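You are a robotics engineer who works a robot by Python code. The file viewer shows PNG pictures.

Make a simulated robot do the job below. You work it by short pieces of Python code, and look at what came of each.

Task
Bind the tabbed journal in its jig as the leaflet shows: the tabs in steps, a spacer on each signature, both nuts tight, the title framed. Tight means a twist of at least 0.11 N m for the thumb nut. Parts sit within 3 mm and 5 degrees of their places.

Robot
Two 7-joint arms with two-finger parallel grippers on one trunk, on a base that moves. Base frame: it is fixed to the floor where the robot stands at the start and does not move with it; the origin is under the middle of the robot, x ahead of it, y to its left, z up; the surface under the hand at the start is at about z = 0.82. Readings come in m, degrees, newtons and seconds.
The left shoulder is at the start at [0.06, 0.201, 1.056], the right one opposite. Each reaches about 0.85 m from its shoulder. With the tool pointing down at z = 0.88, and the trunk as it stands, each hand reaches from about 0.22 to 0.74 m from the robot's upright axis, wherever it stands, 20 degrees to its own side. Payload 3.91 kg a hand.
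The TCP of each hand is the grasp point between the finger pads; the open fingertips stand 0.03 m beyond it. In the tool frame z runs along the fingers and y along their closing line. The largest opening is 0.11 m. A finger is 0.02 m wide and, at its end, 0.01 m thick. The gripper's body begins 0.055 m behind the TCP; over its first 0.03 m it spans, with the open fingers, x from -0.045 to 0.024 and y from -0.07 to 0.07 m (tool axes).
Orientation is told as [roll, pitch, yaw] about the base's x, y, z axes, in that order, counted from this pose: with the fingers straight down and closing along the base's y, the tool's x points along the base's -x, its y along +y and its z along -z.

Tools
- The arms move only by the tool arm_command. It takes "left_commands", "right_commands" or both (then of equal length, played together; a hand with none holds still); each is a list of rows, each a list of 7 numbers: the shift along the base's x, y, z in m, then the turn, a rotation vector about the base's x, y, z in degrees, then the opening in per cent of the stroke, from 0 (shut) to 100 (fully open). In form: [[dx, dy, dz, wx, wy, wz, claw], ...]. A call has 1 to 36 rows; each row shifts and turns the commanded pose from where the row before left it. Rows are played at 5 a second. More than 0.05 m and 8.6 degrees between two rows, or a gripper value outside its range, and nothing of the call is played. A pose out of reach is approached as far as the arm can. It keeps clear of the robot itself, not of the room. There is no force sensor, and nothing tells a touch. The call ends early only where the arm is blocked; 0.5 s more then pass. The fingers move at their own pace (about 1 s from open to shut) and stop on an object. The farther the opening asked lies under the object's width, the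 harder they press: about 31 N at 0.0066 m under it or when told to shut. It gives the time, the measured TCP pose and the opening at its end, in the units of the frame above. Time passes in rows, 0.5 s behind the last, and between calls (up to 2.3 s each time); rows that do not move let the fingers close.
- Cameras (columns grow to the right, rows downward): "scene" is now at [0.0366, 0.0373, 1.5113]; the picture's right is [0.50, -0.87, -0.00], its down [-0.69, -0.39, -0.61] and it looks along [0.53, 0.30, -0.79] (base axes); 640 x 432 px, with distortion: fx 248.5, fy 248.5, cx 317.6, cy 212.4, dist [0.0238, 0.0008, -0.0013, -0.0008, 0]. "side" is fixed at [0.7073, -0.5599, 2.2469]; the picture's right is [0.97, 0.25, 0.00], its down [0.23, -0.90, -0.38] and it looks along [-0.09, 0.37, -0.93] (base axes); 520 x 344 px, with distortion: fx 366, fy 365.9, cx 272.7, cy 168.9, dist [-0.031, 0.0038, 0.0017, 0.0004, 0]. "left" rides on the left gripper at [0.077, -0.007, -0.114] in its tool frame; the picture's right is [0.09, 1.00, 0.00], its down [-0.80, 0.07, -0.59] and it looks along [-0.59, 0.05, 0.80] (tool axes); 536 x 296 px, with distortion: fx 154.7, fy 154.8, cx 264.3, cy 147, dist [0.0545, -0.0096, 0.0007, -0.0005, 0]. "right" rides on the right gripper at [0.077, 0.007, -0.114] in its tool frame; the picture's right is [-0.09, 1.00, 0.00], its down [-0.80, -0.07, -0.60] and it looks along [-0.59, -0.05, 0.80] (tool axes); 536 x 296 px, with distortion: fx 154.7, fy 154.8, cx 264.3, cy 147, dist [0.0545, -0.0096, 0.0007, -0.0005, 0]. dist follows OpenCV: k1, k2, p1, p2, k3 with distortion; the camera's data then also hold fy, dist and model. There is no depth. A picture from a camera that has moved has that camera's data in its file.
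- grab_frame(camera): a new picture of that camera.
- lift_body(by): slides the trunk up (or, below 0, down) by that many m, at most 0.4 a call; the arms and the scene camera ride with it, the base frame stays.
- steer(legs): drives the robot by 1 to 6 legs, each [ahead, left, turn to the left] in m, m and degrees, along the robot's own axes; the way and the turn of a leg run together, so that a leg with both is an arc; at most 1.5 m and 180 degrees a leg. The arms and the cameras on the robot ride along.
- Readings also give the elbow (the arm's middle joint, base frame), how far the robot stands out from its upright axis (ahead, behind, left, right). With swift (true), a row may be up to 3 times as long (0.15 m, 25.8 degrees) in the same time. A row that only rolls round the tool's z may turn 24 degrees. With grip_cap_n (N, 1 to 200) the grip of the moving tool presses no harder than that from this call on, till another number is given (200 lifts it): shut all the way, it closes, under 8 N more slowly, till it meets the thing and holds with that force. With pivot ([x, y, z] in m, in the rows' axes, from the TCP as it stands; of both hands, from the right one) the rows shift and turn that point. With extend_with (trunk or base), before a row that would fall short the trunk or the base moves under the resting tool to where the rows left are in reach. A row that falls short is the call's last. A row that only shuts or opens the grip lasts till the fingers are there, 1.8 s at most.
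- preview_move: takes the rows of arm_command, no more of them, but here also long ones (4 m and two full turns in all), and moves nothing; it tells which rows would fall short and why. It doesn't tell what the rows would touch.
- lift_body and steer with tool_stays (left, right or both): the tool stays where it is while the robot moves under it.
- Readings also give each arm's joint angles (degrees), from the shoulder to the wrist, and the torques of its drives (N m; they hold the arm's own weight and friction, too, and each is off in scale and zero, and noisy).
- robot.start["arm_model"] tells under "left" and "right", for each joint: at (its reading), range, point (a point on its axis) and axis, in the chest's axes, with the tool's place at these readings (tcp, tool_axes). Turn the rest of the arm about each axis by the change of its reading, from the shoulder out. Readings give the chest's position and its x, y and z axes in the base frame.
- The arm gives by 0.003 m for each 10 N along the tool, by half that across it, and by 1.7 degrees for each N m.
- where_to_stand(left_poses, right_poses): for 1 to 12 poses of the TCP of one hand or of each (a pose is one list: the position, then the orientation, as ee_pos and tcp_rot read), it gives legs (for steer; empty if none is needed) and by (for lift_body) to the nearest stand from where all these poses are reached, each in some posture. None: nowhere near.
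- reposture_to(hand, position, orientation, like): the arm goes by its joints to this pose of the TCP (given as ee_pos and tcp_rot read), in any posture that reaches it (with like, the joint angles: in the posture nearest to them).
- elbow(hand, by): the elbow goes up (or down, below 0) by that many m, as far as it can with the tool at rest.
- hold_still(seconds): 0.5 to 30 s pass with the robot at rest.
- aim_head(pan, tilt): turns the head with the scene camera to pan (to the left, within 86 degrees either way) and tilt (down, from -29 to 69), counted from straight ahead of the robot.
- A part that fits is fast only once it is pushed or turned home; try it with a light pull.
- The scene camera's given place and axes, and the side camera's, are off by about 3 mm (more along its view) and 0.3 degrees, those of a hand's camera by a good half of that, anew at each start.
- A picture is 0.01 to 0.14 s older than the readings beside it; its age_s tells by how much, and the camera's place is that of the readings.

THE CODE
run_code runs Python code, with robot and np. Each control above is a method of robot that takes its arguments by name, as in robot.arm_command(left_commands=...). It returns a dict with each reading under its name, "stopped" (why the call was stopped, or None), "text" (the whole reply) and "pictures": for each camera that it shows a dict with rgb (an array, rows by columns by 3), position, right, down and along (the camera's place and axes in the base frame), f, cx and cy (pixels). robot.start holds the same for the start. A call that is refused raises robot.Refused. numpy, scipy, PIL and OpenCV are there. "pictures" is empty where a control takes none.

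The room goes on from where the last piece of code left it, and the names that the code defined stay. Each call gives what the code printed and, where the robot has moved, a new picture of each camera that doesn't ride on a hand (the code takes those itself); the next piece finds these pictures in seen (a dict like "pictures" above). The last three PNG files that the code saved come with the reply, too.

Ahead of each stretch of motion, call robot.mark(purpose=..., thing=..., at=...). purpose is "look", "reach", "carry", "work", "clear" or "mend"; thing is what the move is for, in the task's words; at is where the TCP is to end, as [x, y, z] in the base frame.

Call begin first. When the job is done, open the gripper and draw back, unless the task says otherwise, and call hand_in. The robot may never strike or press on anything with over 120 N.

Request:
begin()

```text
The code runs in /workdir/runs/start0.
clock: 0.0
left_ee_pos: [0.274, 0.4179, 1.0997]
left_tcp_rot: [0.0, 0.1, -0.1]
left_opening: 0.1102
left_joint angles: [27.9, -11.4, -1.1, 105.8, -18.2, 76.3, -26.1]
left_joint torques: [-0.69, -4.27, 2.49, -5.56, 0.0, -0.05, -0.08]
left_elbow: [0.0011, 0.2881, 1.3775]
right_ee_pos: [0.4338, -0.2963, 1.0642]
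right_tcp_rot: [0.1, 0.1, 0.0]
right_opening: 0.1103
right_joint angles: [9.1, 13.2, 7.9, 94.9, -22.9, 72.9, 5.6]
right_joint torques: [-3.59, -9.96, 2.61, -6.08, 0.04, 0.06, 0.03]
right_elbow: [0.1352, -0.3244, 1.3605]
trunk travel left (down, up): [-0.5, 0.09]
robot x, y, heading: [-0.0017, -0.0022, -0.3]
stands out: [0.479, 0.287, 0.489, 0.39]
chest position: [0.0011, 0.0011, 1.0562]
chest axes: [[1.0, 0.0, -0.0011], [0.0, 1.0, -0.0001], [0.0011, 0.0001, 1.0]]
head pan, tilt: [29.7, 52.3]
at 0 s; pictures: scene, side
```

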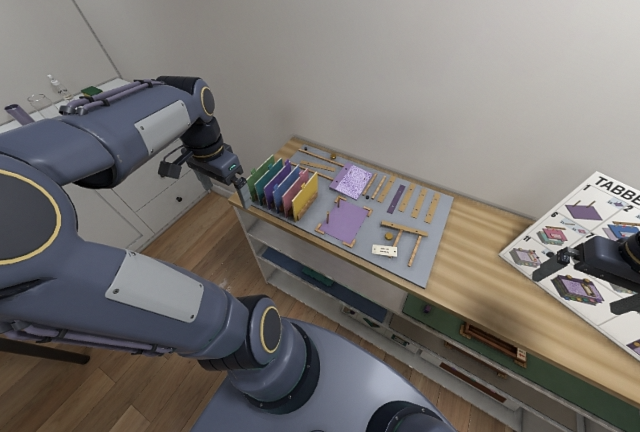

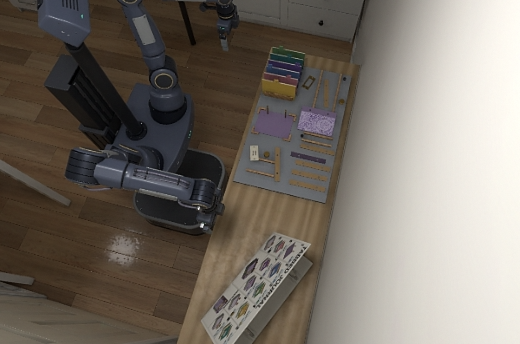

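```python
from PIL import Image
import cv2, os
print(robot.start.keys())
print(robot.start['arm_model'])
def save(img,name,box=None,s=1):
    a=img['rgb'] if isinstance(img,dict) else img
    if box: a=a[box[1]:box[3],box[0]:box[2]]
    if s!=1: a=cv2.resize(a,None,fx=s,fy=s,interpolation=cv2.INTER_CUBIC)
    Image.fromarray(a).save(name)
P=robot.start['pictures']
print({k:{kk:vv for kk,vv in v.items() if kk!='rgb'} for k,v in P.items()})
save(P['scene'],'a.png',(230,120,470,300),5)
r=robot.grab_frame(camera='right'); print(r['text']); R0=r['pictures']['right']
l=robot.grab_frame(camera='left'); L0=l['pictures']['left']
save(R0,'b.png',s=2.5); save(L0,'c.png',s=2.5)
```

```text
dict_keys(['stopped', 'text', 'clock', 'left_ee_pos', 'left_tcp_rot', 'left_opening', 'left_joint angles', 'left_joint torques', 'left_elbow', 'right_ee_pos', 'right_tcp_rot', 'right_opening', 'right_joint angles', 'right_joint torques', 'right_elbow', 'trunk travel left (down, up)', 'robot x, y, heading', 'stands out', 'chest position', 'chest axes', 'head pan, tilt', 'pictures', 'arm_model'])
{'left': {'at': [27.9, -11.41, -1.08, 105.82, -18.21, 76.25, -26.07], 'range': [[-129.0, 129.0], [-84.0, 118.0], [-147.0, 147.0], [2.0, 152.0], [-164.0, 164.0], [-115.0, 115.0], [-172.0, 172.0]], 'point': [[0.059, 0.1461, -0.1509], [0.0589, 0.2013, 0.0003], [0.0411, 0.2265, 0.0969], [-0.0006, 0.2855, 0.3222], [0.0866, 0.3281, 0.2986], [0.2718, 0.4186, 0.2483], [0.2718, 0.4186, 0.1783]], 'axis': [[-0.001, 0.3428, 0.9394], [-0.4676, 0.8302, -0.3034], [0.1759, -0.2491, -0.9524], [-0.4839, 0.8207, -0.3039], [-0.8728, -0.4269, 0.2368], [-0.4394, 0.8983, -0.0004], [-0.001, -0.0001, 1.0]], 'slides': [False, False, False, False, False, False, False], 'tcp': [0.272, 0.4187, 0.0433], 'tool_axes': [[-1.0, 0.0, -0.001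], [0.0, 1.0, 0.0001], [0.001, 0.0001, -1.0]]}, 'right': {'at': [9.08, 13.15, 7.91, 94.9, -22.91, 72.92, 5.6], 'range': [[-129.0, 129.0], [-84.0, 118.0], [-147.0, 147.0], [2.0, 152.0], [-164.0, 164.0], [-115.0, 115.0], [-172.0, 172.0]], 'point': [[0.059, -0.1463, -0.1509], [0.0589, -0.2015, 0.0003], [0.0816, -0.2388, 0.0918], [0.1345, -0.3258, 0.3053], [0.2295, -0.3165, 0.2761], [0.4314, -0.2968, 0.214], [0.4315, -0.2968, 0.144]], 'axis': [[0.001, 0.343, -0.9393], [0.1575, 0.9275, 0.3389], [0.2237, -0.3678, 0.9026], [0.0236, 0.9279, 0.3722], [0.9517, 0.0931, -0.2927], [-0.0974, 0.9952, 0.0], [0.0011, 0.0001, -1.0]], 'slides': [False, False, False, False, False, False, False], 'tcp': [0.4316, -0.2968, 0.009], 'tool_axes': [[-1.0, 0.0001, -0.0011], [0.0001, 1.0, 0.0001], [0.0011, 0.0001, -1.0]]}}
{'scene': {'position': array([0.0366, 0.0373, 1.5113]), 'right': array([ 4.954e-01, -8.686e-01, -4.000e-04]), 'down': array([-0.6883, -0.3923, -0.6102]), 'along': array([ 0.5299,  0.3026, -0.7923]), 'f': 248.5, 'cx': 317.6, 'cy': 212.4, 'fy': 248.5, 'dist': array([ 0.0238,  0.0008, -0.0013, -0.0008,  0.    ]), 'model': 'radial', 'age_s': 0.121}, 'right': {'position': array([ 0.3564, -0.2913,  1.1775]), 'right': array([0.0883, 0.9961, 0.001 ]), 'down': array([ 0.8014, -0.0716,  0.5939]), 'along': array([ 0.5916, -0.0517, -0.8046]), 'f': 154.7, 'cx': 264.3, 'cy': 147.0, 'fy': 154.8, 'dist': array([ 0.0545, -0.0096,  0.0007, -0.0005,  0.    ]), 'model': 'radial', 'age_s': 0.117}, 'left': {'position': array([0.1985, 0.4116, 1.2132]), 'right': array([-8.90e-02,  9.96e-01, -2.00e-04]), 'down': array([0.801 , 0.0717, 0.5944]), 'along': array([ 0.592 ,  0.0528, -0.8042]), 'f': 154.7, 'cx': 264.3, 'cy': 147.0, 'fy': 154.8, 'dist': array([ 0.0545, -0.0096,  0.0007, -0.0005,  0.    ]), 'model':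 'radial', 'age_s': 0.13}, 'side': {'position': array([ 0.7073, -0.5599,  2.2469]), 'right': array([0.9685, 0.249 , 0.    ]), 'down': array([ 0.2304, -0.8964, -0.3787]), 'along': array([-0.0943,  0.3668, -0.9255]), 'f': 366.0, 'cx': 272.7, 'cy': 168.9, 'fy': 365.9, 'dist': array([-0.031 ,  0.0038,  0.0017,  0.0004,  0.    ]), 'model': 'radial', 'age_s': 0.122}}
taken
at 0 s; pictures: a.png, b.png, c.png
```

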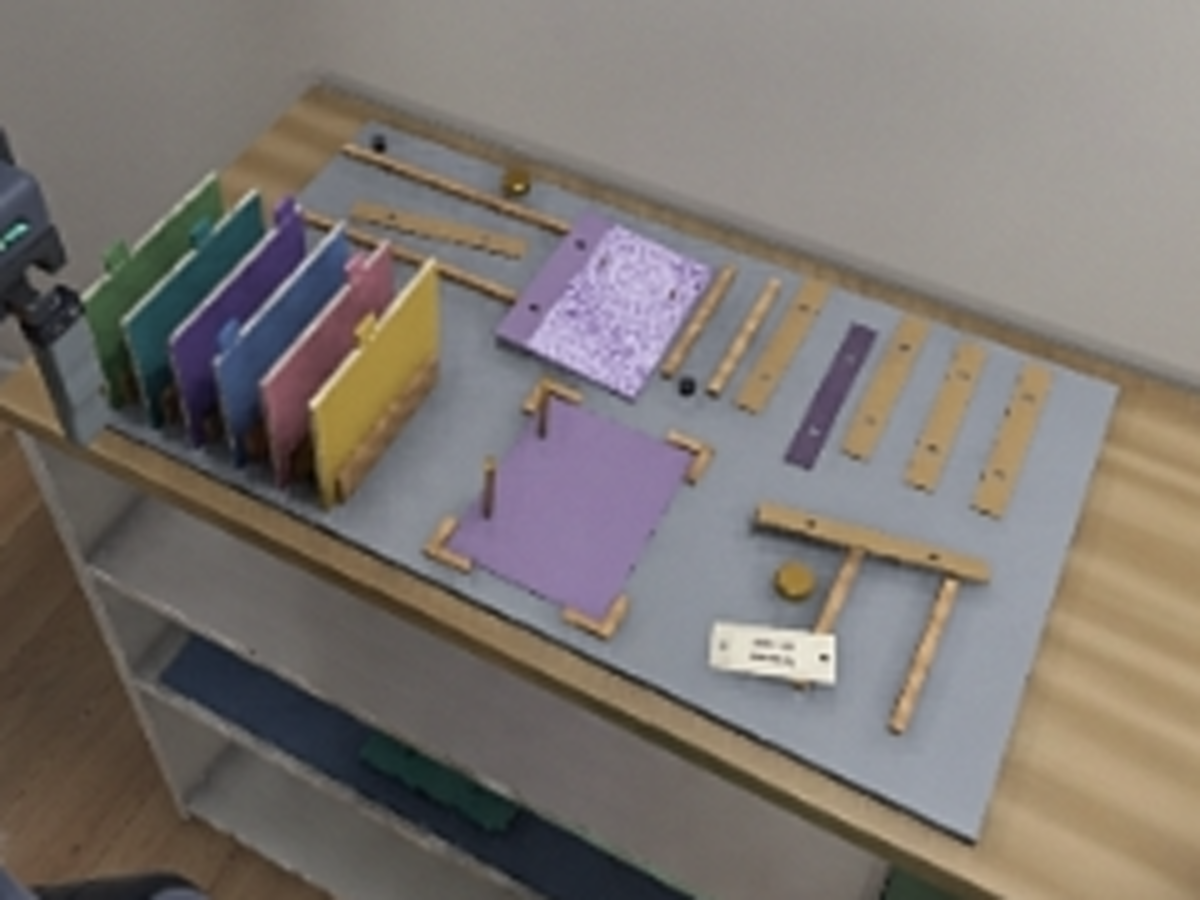

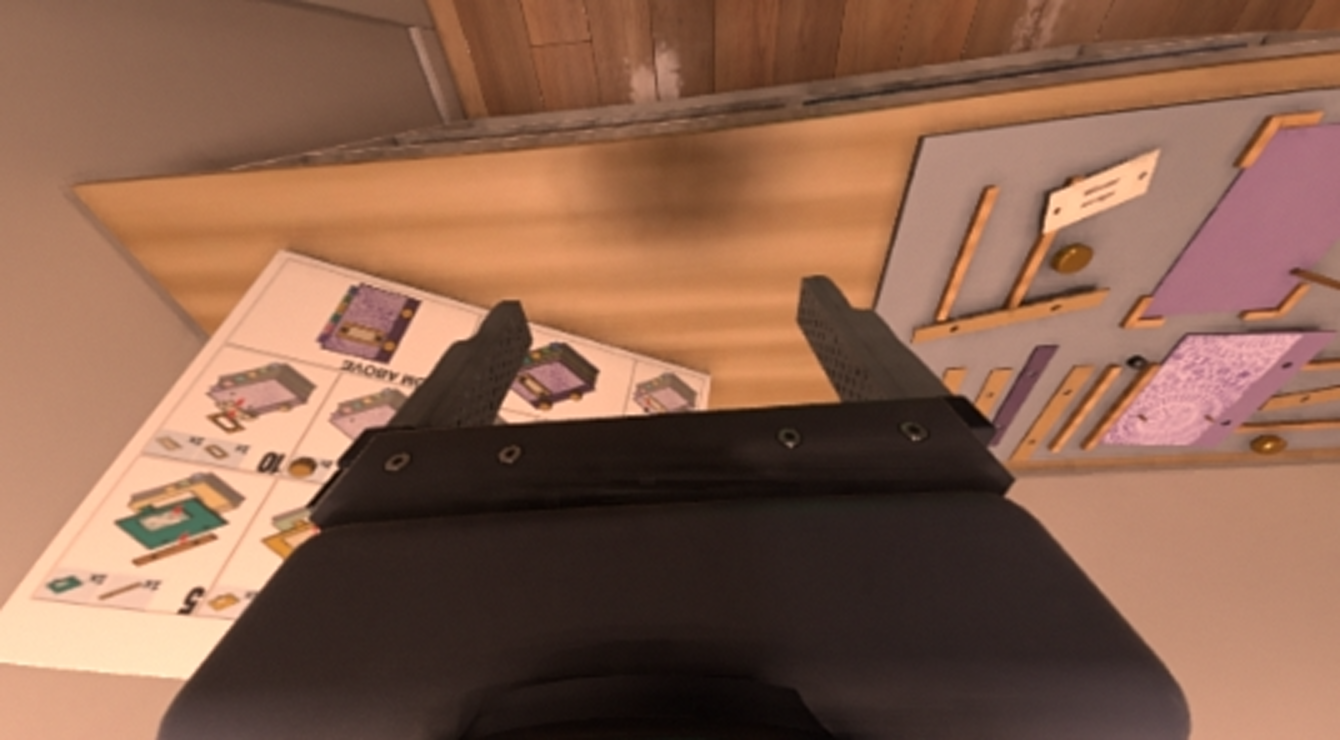

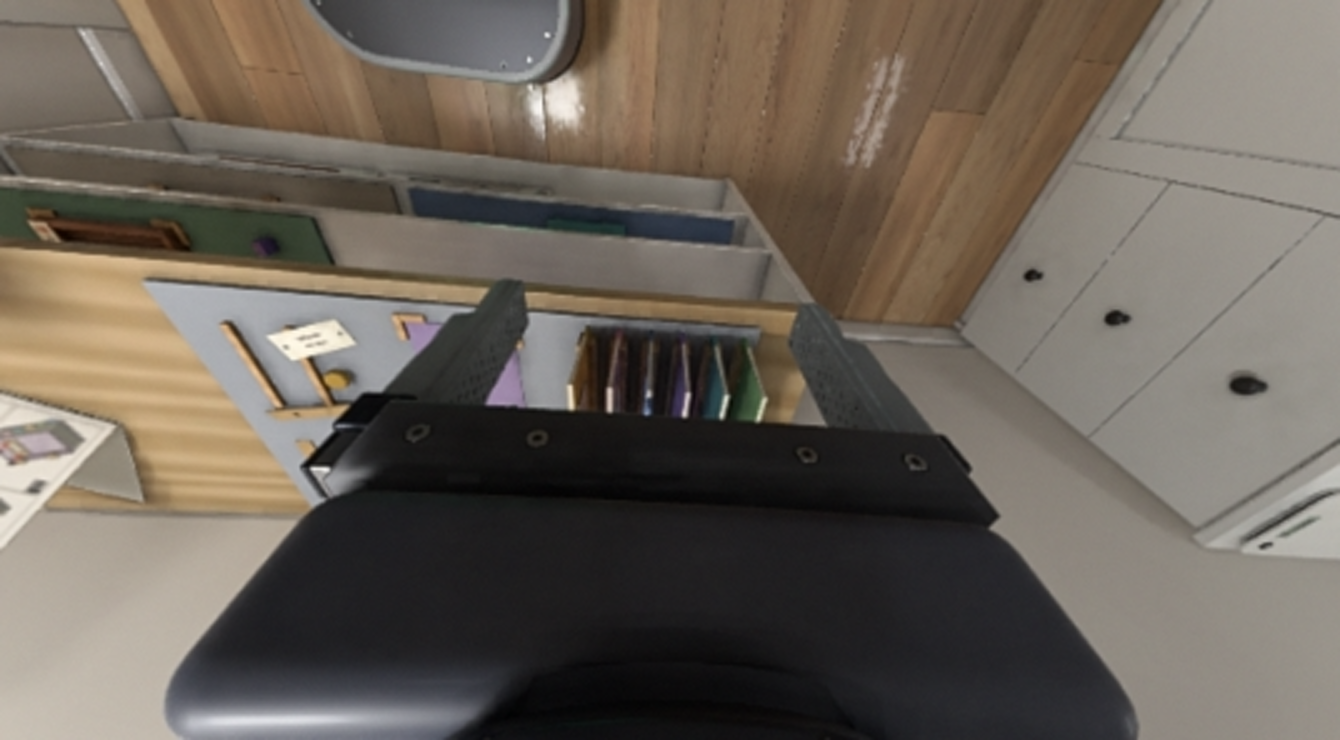

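```python
save(P['side'],'a.png',(190,220,330,344),8)
save(P['side'],'b.png',(230,35,370,210),7)
save(P['scene'],'c.png',(490,160,640,370),6)
```

```text
at 0 s; pictures: a.png, b.png, c.png
```

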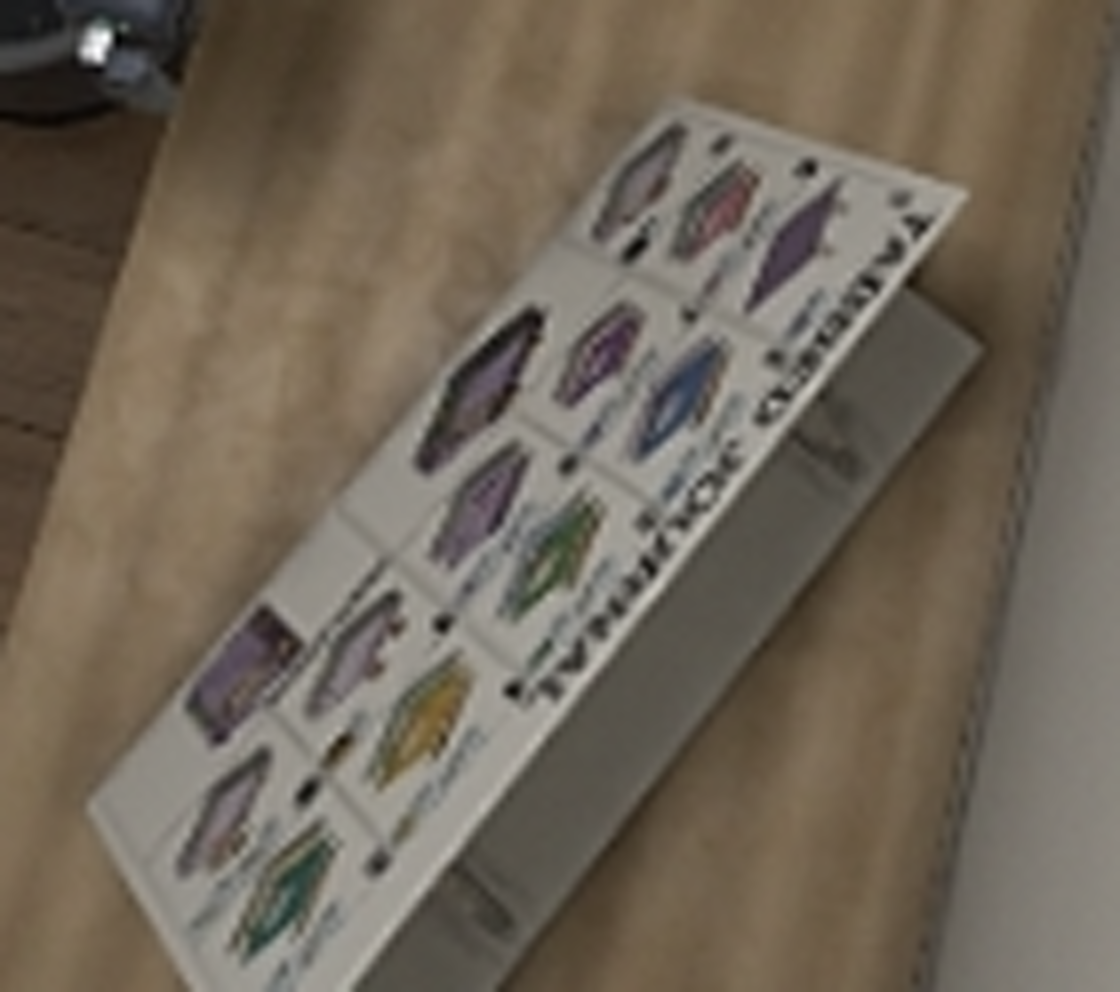

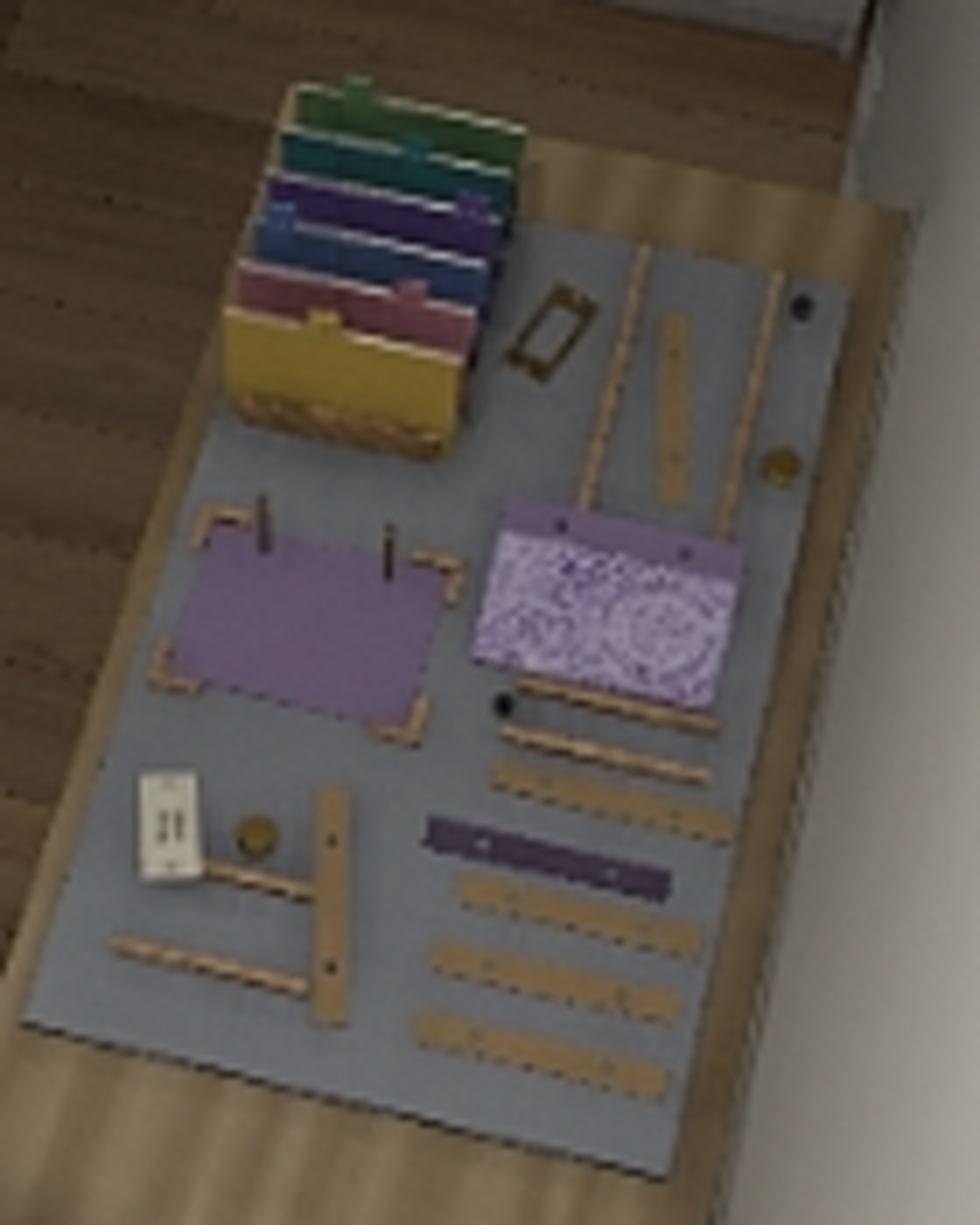

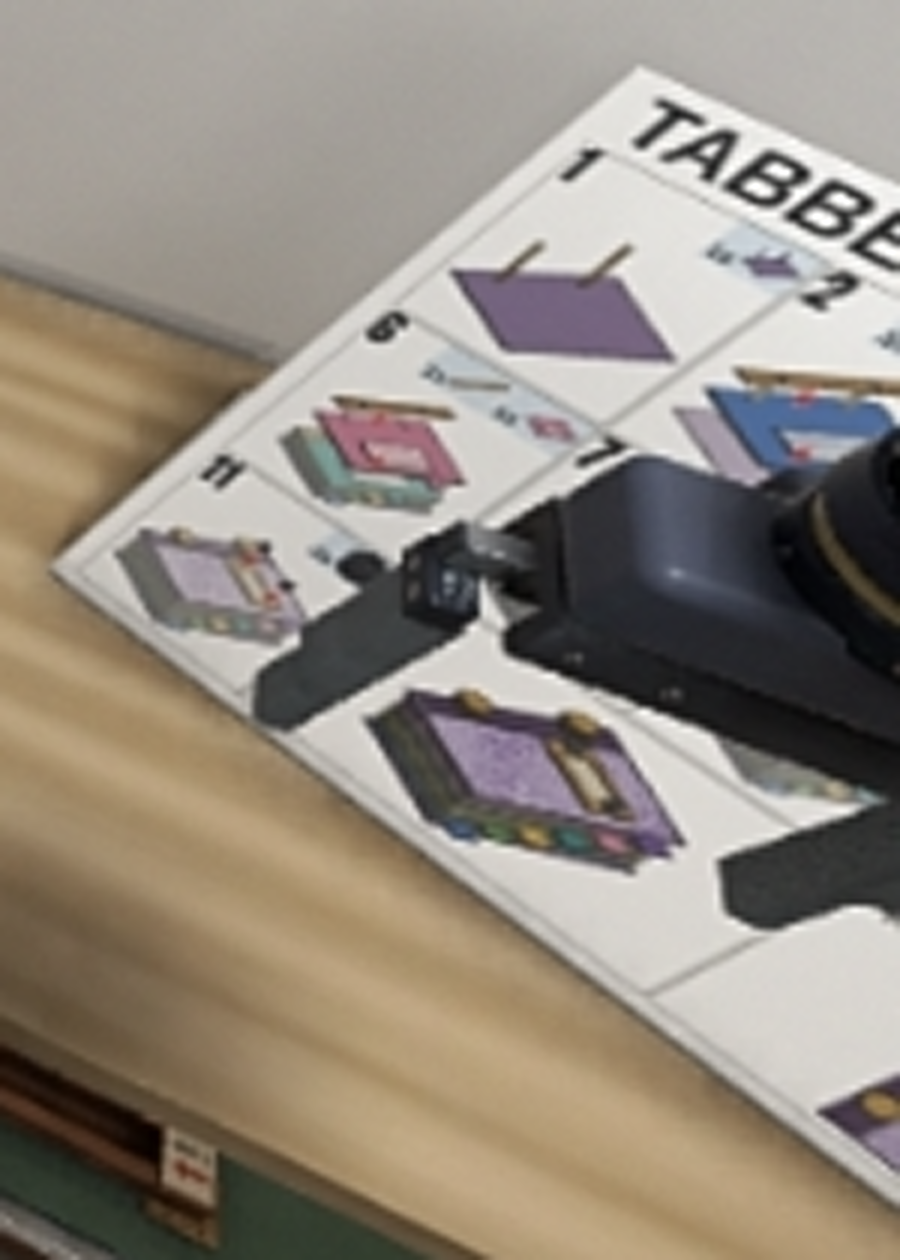

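```python
from scipy.spatial.transform import Rotation as Rot
np.set_printoptions(precision=4,suppress=True)
def Kof(c): return np.array([[c['f'],0,c['cx']],[0,c.get('fy',c['f']),c['cy']],[0,0,1.]])
def Rof(c):
    M=np.array([c['right'],c['down'],c['along']],float)
    U,_,Vt=np.linalg.svd(M); return U@Vt
def proj(c,pts):
    pts=np.atleast_2d(np.array(pts,float)); q=(pts-c['position'])@Rof(c).T
    x=q[:,0]/q[:,2]; y=q[:,1]/q[:,2]; k1,k2,p1,p2,k3=c['dist']; r2=x*x+y*y
    d=1+k1*r2+k2*r2**2+k3*r2**3
    xd=x*d+2*p1*x*y+p2*(r2+2*x*x); yd=y*d+p1*(r2+2*y*y)+2*p2*x*y
    return np.c_[c['f']*xd+c['cx'],c['fy']*yd+c['cy']]
def ray(c,uv):
    uv=np.atleast_2d(np.array(uv,float))
    n=cv2.undistortPointsIter(uv.reshape(-1,1,2),Kof(c),np.array(c['dist'],float),None,None,(3,100,1e-9)).reshape(-1,2)
    d=np.c_[n,np.ones(len(n))]@Rof(c); return d/np.linalg.norm(d,axis=1)[:,None]
def onz(c,uv,z):
    d=ray(c,uv); t=(z-c['position'][2])/d[:,2]; return c['position']+d*t[:,None]
def tri(obs):
    A=np.zeros((3,3));b=np.zeros(3);L=[]
    for c,uv in obs:
        d=ray(c,uv)[0]; M=np.eye(3)-np.outer(d,d); A+=M;b+=M@c['position'];L.append((M,c['position']))
    p=np.linalg.solve(A,b); return p,[round(float(np.linalg.norm(M@(p-o))),4) for M,o in L]
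def ortho(c,z,x0,x1,y0,y1,res=0.0005):
    # picture: up = +x, left = +y
    xs=np.arange(x1,x0,-res); ys=np.arange(y1,y0,-res)
    X,Y=np.meshgrid(xs,ys,indexing='ij')
    uv=proj(c,np.c_[X.ravel(),Y.ravel(),np.full(X.size,z)]).astype(np.float32)
    return cv2.remap(c['rgb'],uv[:,0].reshape(X.shape),uv[:,1].reshape(X.shape),cv2.INTER_CUBIC)
S0=P['scene'];D0=P['side']
# leaflet corners
print(tri([(S0,(490+640/6,160+68/6)),(D0,(190+968/8,220+190/8))]))
print(tri([(S0,(490+52/6,160+572/6)),(D0,(190+675/8,220+98/8)),(R0,(712/2.5,375/2.5))]))
print(tri([(D0,(190+88/8,220+805/8)),(R0,(282/2.5,250/2.5))]))
# mat corner
print(tri([(S0,(230+975/5,120+840/5)),(D0,(230+22/7,35+1022/7)),(R0,(920/2.5,137/2.5)),(L0,(145/2.5,280/2.5))]))
print(tri([(S0,(230+1118/5,120+387/5)),(D0,(230+668/7,35+1175/7))]))
robot.mark(purpose='look',thing='leaflet',at=[0.434,-0.296,1.064])
r=robot.aim_head(pan=-40,tilt=42); print(r['text'])
S1=robot.grab_frame(camera='scene')['pictures']['scene']
```

```text
(array([ 0.7682, -0.3202,  1.0823]), [0.004, 0.004])
(array([ 0.632 , -0.2578,  0.8227]), [0.0068, 0.005, 0.002])
(array([ 0.457 , -0.6339,  0.8282]), [0.0028, 0.0028])
(array([ 0.4162, -0.0934,  0.8242]), [0.0046, 0.0039, 0.0027, 0.0044])
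(array([ 0.8037, -0.0918,  0.8247]), [0.0051, 0.0051])
clock: 1.8
left_ee_pos: [0.2738, 0.4181, 1.0996]
left_tcp_rot: [0.0, 0.1, -0.1]
left_opening: 0.1102
left_joint angles: [27.9, -11.4, -1.1, 105.8, -18.2, 76.3, -26.1]
left_joint torques: [-0.75, -4.26, 2.41, -5.55, 0.05, -0.07, -0.06]
left_elbow: [0.0011, 0.2881, 1.3775]
right_ee_pos: [0.4337, -0.2963, 1.0642]
right_tcp_rot: [0.1, 0.1, 0.0]
right_opening: 0.1103
right_joint angles: [9.1, 13.2, 7.9, 94.9, -22.9, 73.0, 5.6]
right_joint torques: [-3.61, -9.99, 2.39, -6.02, 0.04, 0.04, 0.0]
right_elbow: [0.1352, -0.3244, 1.3605]
trunk travel left (down, up): [-0.5, 0.09]
robot x, y, heading: [-0.0017, -0.0022, -0.3]
stands out: [0.479, 0.287, 0.489, 0.39]
chest position: [0.0011, 0.0011, 1.0562]
chest axes: [[1.0, 0.0, -0.0011], [0.0, 1.0, -0.0001], [0.0011, 0.0001, 1.0]]
head pan, tilt: [-40.0, 42.0]
at 2 s; pictures: scene, side
```

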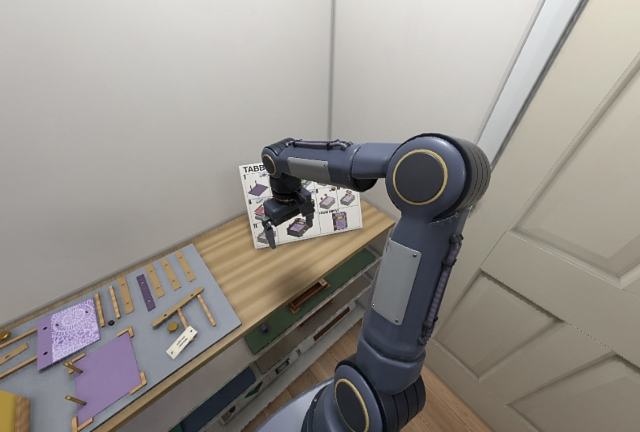

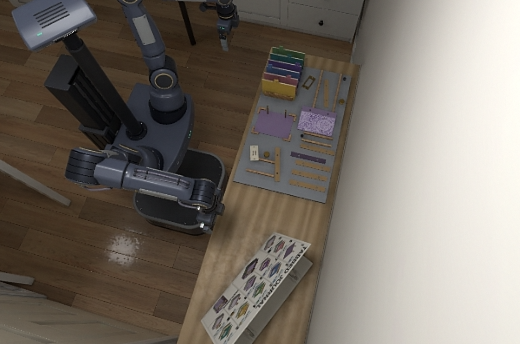

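```python
save(ortho(S0,0.825,0.38,0.83,-0.12,0.62,0.0006),'a.png')
save(ortho(D0,0.825,0.38,0.83,-0.12,0.62,0.0006),'b.png')
save(L0,'c.png',(210,110,330,180),10)
R_DOWN=np.diag([-1.,1,-1])
def rpy2R(rpy): return Rot.from_euler('xyz',rpy,degrees=True).as_matrix()@R_DOWN
def R2rpy(R): return Rot.from_matrix(R@R_DOWN.T).as_euler('xyz',degrees=True)
st=r
for h,c in (('right',R0),('left',L0)):
    Rt=rpy2R(robot.start[h+'_tcp_rot']); p=np.array(robot.start[h+'_ee_pos'])
    print(h,Rt.T@(c['position']-p),Rof(c)@Rt)
```

```text
right [ 0.0776  0.0052 -0.1132] [[-0.0883  0.9961  0.0006]
 [-0.8003 -0.0706 -0.5954]
 [-0.593  -0.0531  0.8034]]
left [ 0.0757 -0.0064 -0.1134] [[ 0.0908  0.9959  0.0003]
 [-0.7998  0.0731 -0.5958]
 [-0.5933  0.0538  0.8032]]
at 2 s; pictures: a.png, b.png, c.png
```

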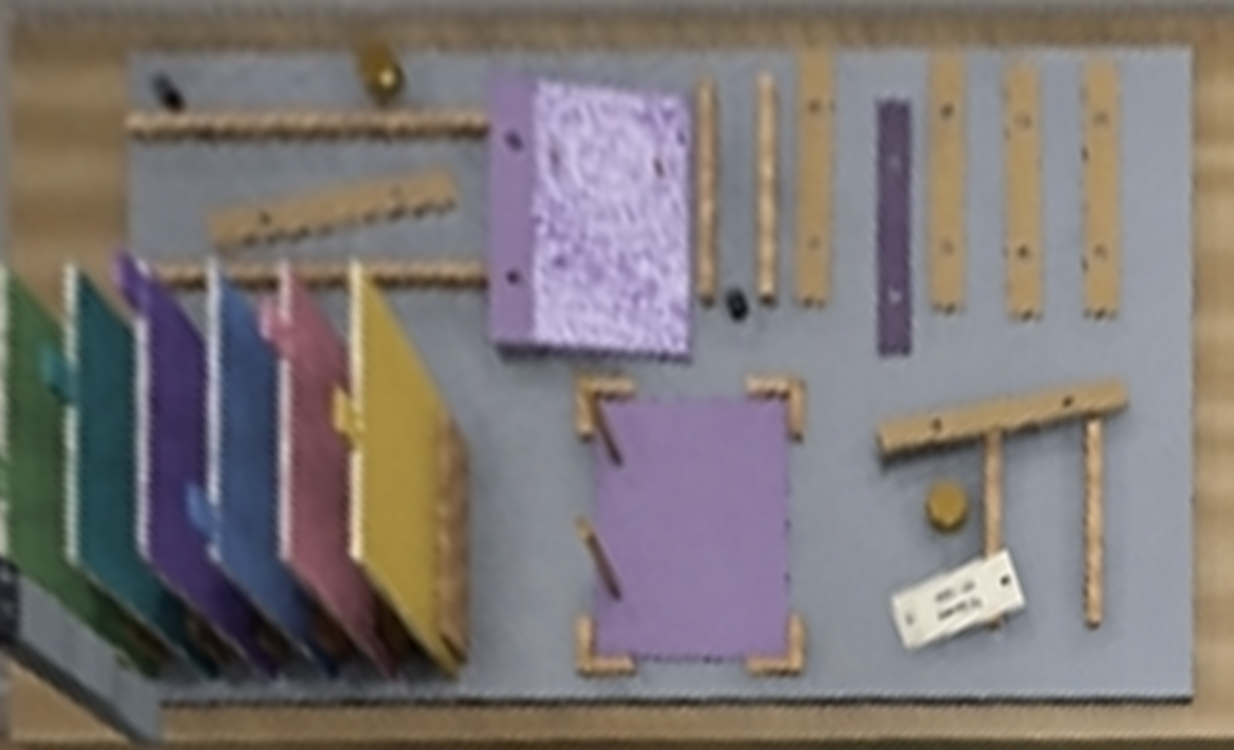

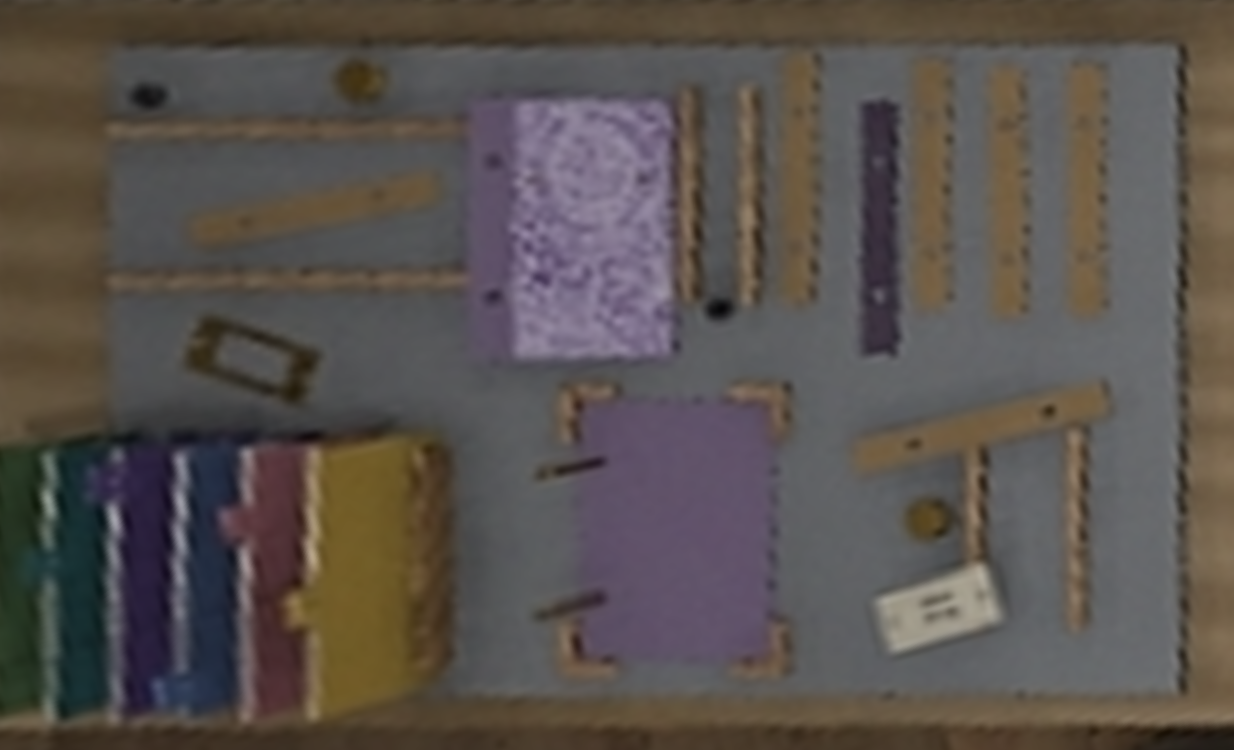

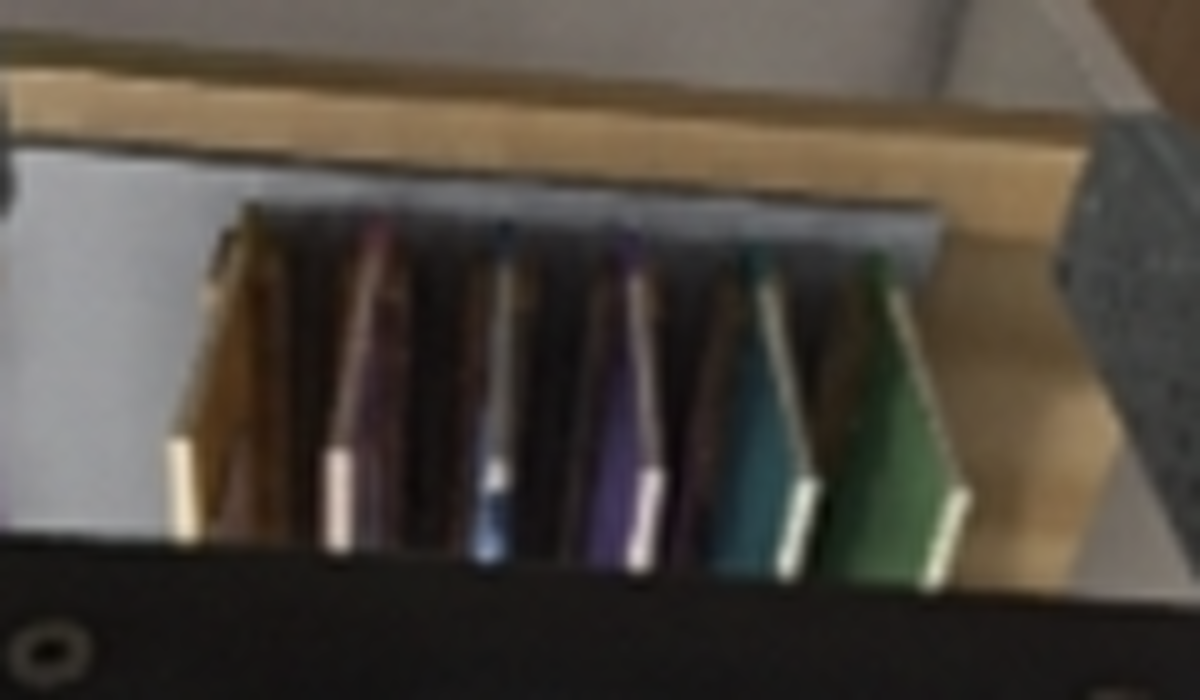

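```python
CAM={}
for h,sg in (('right',1),('left',-1)):
    c=R0 if h=='right' else L0
    Rt=rpy2R(robot.start[h+'_tcp_rot'])
    CAM[h]=(np.array([0.077,0.007*sg,-0.114]),Rof(c)@Rt)
def simcam(h,p,Rt):
    c=dict(R0); c['position']=np.array(p)+Rt@CAM[h][0]; M=CAM[h][1]@Rt.T
    c['right'],c['down'],c['along']=M; return c
def toolR(z,y):
    z=np.array(z,float);z/=np.linalg.norm(z); y=np.array(y,float); y-=z*(y@z); y/=np.linalg.norm(y)
    return np.c_[np.cross(y,z),y,z]
LB=np.array([0.632,-0.258,0.823]);LU=np.array([0.457,-0.634,0.823])-LB;LV=np.array([0.768,-0.320,1.082])-LB
def simleaf(p,Rt):
    c=simcam('right',p,Rt); im=R0['rgb'].copy()
    for a in np.linspace(0,1,6):
        cv2.polylines(im,[proj(c,[LB+a*LU+b*LV for b in np.linspace(0,1,10)]).astype(np.int32)],False,(0,255,0))
    for b in (0,.3,.6,.9,1):
        cv2.polylines(im,[proj(c,[LB+a*LU+b*LV for a in np.linspace(0,1,10)]).astype(np.int32)],False,(0,255,255))
    return im
hd=np.array([0.906,-0.422,0]); lat=np.array([0.422,0.906,0])
ims=[]
for pit,campos in ((40,LB+.5*LU+.7*LV-hd*0.19+[0,0,0.1]),(50,LB+.5*LU+.35*LV-hd*0.17+[0,0,0.11])):
    Rt=toolR(hd*np.cos(np.radians(pit))+[0,0,-np.sin(np.radians(pit))],lat)
    p=campos-Rt@CAM['right'][0]
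    n=np.cross(LU,LV);n/=np.linalg.norm(n)
    print(p,R2rpy(Rt),(p+Rt[:,2]*0.03-LB)@n)
    ims.append(simleaf(p,Rt))
save(np.vstack(ims),'a.png',s=1.7)
```

```text
[ 0.5886 -0.4733  1.09  ] [  0.     -49.9848 -24.9753] 0.05925206051383877
[ 0.555  -0.4581  0.9858] [  0.     -39.9848 -24.9753] 0.040482129462121534
at 2 s; pictures: a.png
```

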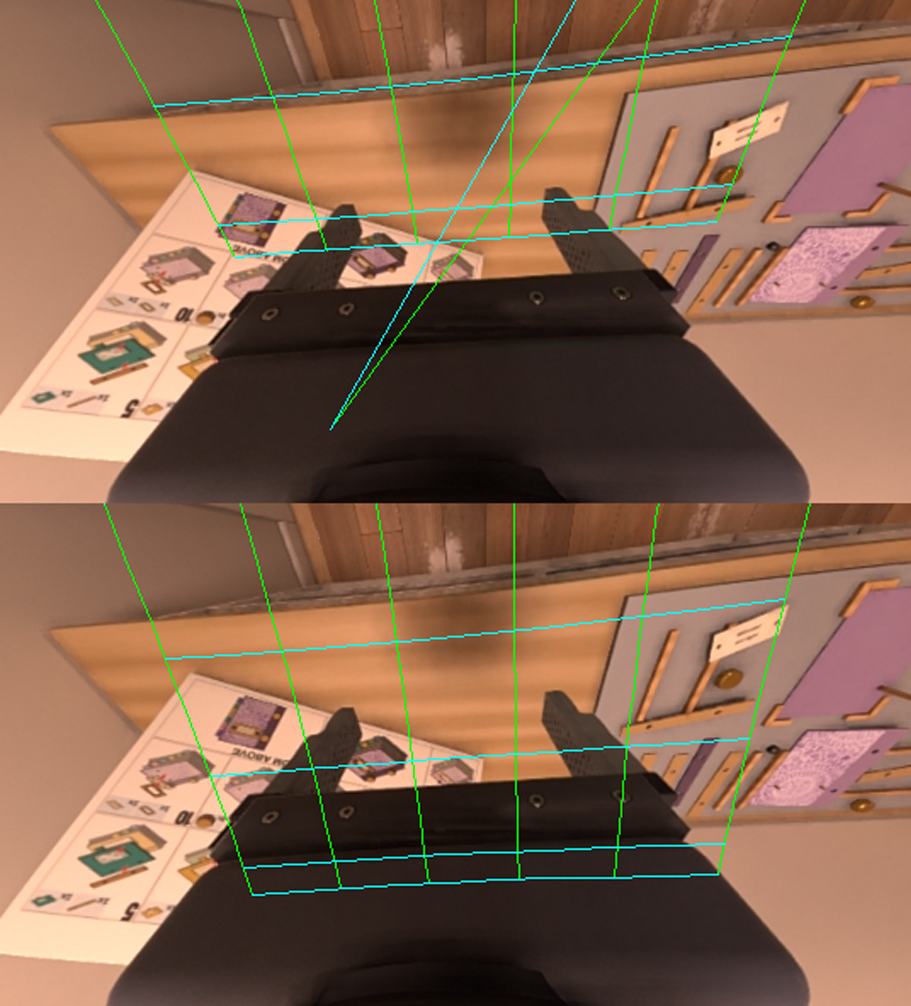

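```python
ims=[];LP=[]
for pit,campos in ((58,LB+.5*LU+.35*LV-hd*0.165+[0,0,0.15]),(46,LB+.5*LU+.7*LV-hd*0.19+[0,0,0.12])):
    Rt=toolR(hd*np.cos(np.radians(pit))+[0,0,-np.sin(np.radians(pit))],lat)
    p=campos-Rt@CAM['right'][0]
    print(p,R2rpy(Rt),(p+Rt[:,2]*0.03-LB)@n)
    ims.append(simleaf(p,Rt));LP.append((p,Rt))
save(np.vstack(ims),'a.png',s=1.7)

STATE={}
def upd(r):
    for k,v in r.items():
        if k not in('pictures','text'): STATE[k]=v
    return r
upd(r)
CMD={h:[np.array(robot.start[h+'_ee_pos']),rpy2R(robot.start[h+'_tcp_rot']),100.] for h in('left','right')}
def pose(h): return np.array(STATE[h+'_ee_pos']),rpy2R(STATE[h+'_tcp_rot'])
def mkrows(p0,R0_,g0,way,step=0.04,ang=7.5):
    rows=[]
    for w in way:
        p1,R1,g1=w[:3]; p1=p0 if p1 is None else np.array(p1,float); R1=R0_ if R1 is None else R1; g1=g0 if g1 is None else g1
        rv=Rot.from_matrix(R1@R0_.T).as_rotvec(degrees=True)
        nn=max(1,int(np.ceil(np.linalg.norm(p1-p0)/step-1e-9)),int(np.ceil(np.linalg.norm(rv)/ang-1e-9)))
        if len(w)>3: nn=max(nn,w[3])
        for i in range(nn): rows.append([*((p1-p0)/nn),*(rv/nn),g0+(g1-g0)*(i+1)/nn])
        p0,R0_,g0=p1,R1,g1
    return [[float(x) for x in q] for q in rows],(p0,R0_,g0)
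rows,_=mkrows(*CMD['right'],[(LP[0][0],LP[0][1],100),(LP[1][0],LP[1][1],100)])
print(robot.preview_move(right_commands=rows)['text'])
```

```text
[ 0.5536 -0.4575  1.0077] [  0.     -31.9861 -24.9753] 0.05451488482255243
[ 0.5866 -0.4724  1.0957] [  0.     -43.9845 -24.9753] 0.0647936087710683
every row is in reach
at 2 s; pictures: scene, side, a.png
```

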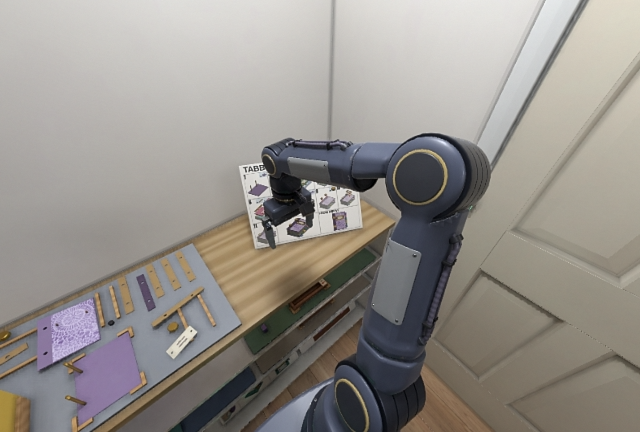

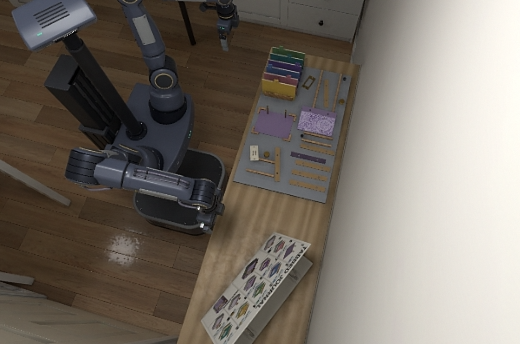

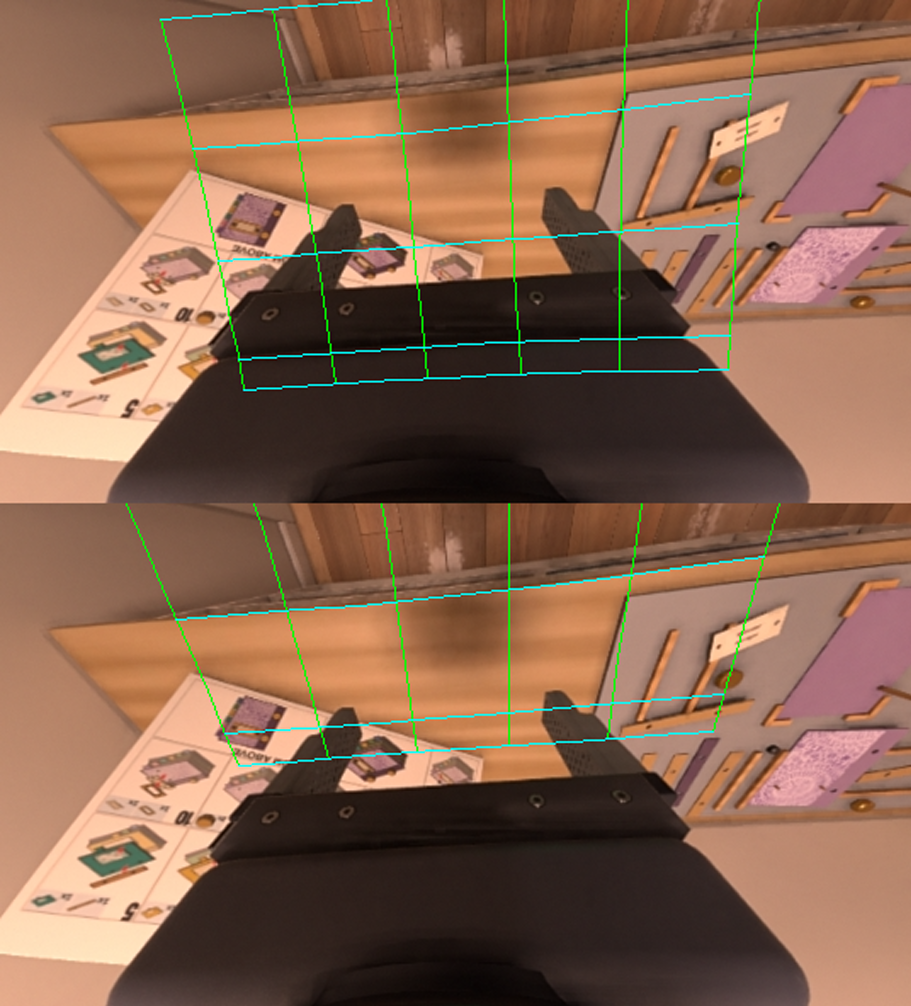

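```python
def brief(h):
    return f"{h} {np.array(STATE[h+'_ee_pos'])} rot {STATE[h+'_tcp_rot']} op {STATE[h+'_opening']} q {STATE[h+'_joint angles']} tq {STATE[h+'_joint torques']}"
def go(h,way,step=0.04,ang=7.5,quiet=False,**kw):
    rows,end=mkrows(*CMD[h],way,step,ang)
    for i in range(0,len(rows),36):
        r=upd(robot.arm_command(**{h+'_commands':rows[i:i+36]},**kw))
        if r['stopped']:
            print('STOPPED',r['stopped']); p,Rm=pose(h); CMD[h]=[p,Rm,rows[min(i+35,len(rows)-1)][6]]; print(r['text']); return r
    CMD[h]=list(end)
    p,Rm=pose(h)
    if not quiet: print(brief(h),'err mm',((p-end[0])*1000).round(1),'deg',Rot.from_matrix(Rm@end[1].T).as_rotvec(degrees=True).round(2),'t',STATE['clock'])
    return r
def grab(cam): return robot.grab_frame(camera=cam)['pictures'][cam]
def plane(c,O,U,V,w,h):
    a,b=np.meshgrid(np.linspace(-.02,1.02,w),np.linspace(1.02,-.02,h))
    uv=proj(c,O+a.reshape(-1,1)*U+b.reshape(-1,1)*V).astype(np.float32)
    return cv2.remap(c['rgb'],uv[:,0].reshape(h,w),uv[:,1].reshape(h,w),cv2.INTER_LANCZOS4)
robot.mark(purpose='look',thing='leaflet',at=LP[0][0].tolist())
r=go('right',[(LP[0][0],LP[0][1],100)]); print(r['text'],r['pictures'].keys())
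RL1=grab('right')
robot.mark(purpose='look',thing='leaflet',at=LP[1][0].tolist())
go('right',[(LP[1][0],LP[1][1],100)])
RL2=grab('right')
save(plane(RL1,LB,LU,LV,1500,1080),'a.png');save(plane(RL2,LB,LU,LV,1500,1080),'b.png')
```

```text
right [ 0.5531 -0.4579  1.0073] rot [-0.2, -32.1, -24.9] op 0.1103 q [18.1, 23.5, -4.5, 89.1, -31.4, 30.0, 20.1] tq [-4.79, -13.74, 2.06, -6.04, -0.12, -0.59, 0.02] err mm [-0.5 -0.4 -0.4] deg [-0.2  -0.03 -0.03] t 3.9
clock: 3.9
left_ee_pos: [0.2737, 0.4178, 1.0997]
left_tcp_rot: [0.0, 0.1, -0.1]
left_opening: 0.1102
left_joint angles: [27.9, -11.4, -1.1, 105.8, -18.2, 76.3, -26.1]
left_joint torques: [-0.73, -4.09, 2.49, -5.53, 0.04, -0.04, -0.07]
left_elbow: [0.0011, 0.2881, 1.3775]
right_ee_pos: [0.5531, -0.4579, 1.0073]
right_tcp_rot: [-0.2, -32.1, -24.9]
right_opening: 0.1103
right_joint angles: [18.1, 23.5, -4.5, 89.1, -31.4, 30.0, 20.1]
right_joint torques: [-4.79, -13.74, 2.06, -6.04, -0.12, -0.59, 0.02]
right_elbow: [0.1885, -0.3473, 1.3325]
right joints allow a turn about the tool's z of: [220.0, -210.0]
trunk travel left (down, up): [-0.5, 0.09]
robot x, y, heading: [-0.0017, -0.0022, -0.3]
stands out: [0.603, 0.287, 0.489, 0.528]
chest position: [0.0013, 0.0008, 1.0562]
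chest axes: [[1.0, 0.0, -0.0012], [0.0, 1.0, 0.0002], [0.0012, -0.0002, 1.0]]
head pan, tilt: [-40.0, 42.0] dict_keys([])
right [ 0.5846 -0.4721  1.0962] rot [-0.1, -43.7, -24.8] op 0.1103 q [15.0, 19.5, -5.0, 83.3, -33.4, 28.8, 20.8] tq [-4.78, -13.44, 1.97, -6.69, -0.18, -0.83, 0.05] err mm [-2.   0.3  0.5] deg [0.05 0.29 0.11] t 5.6
at 6 s; pictures: scene, side, a.png, b.png
```

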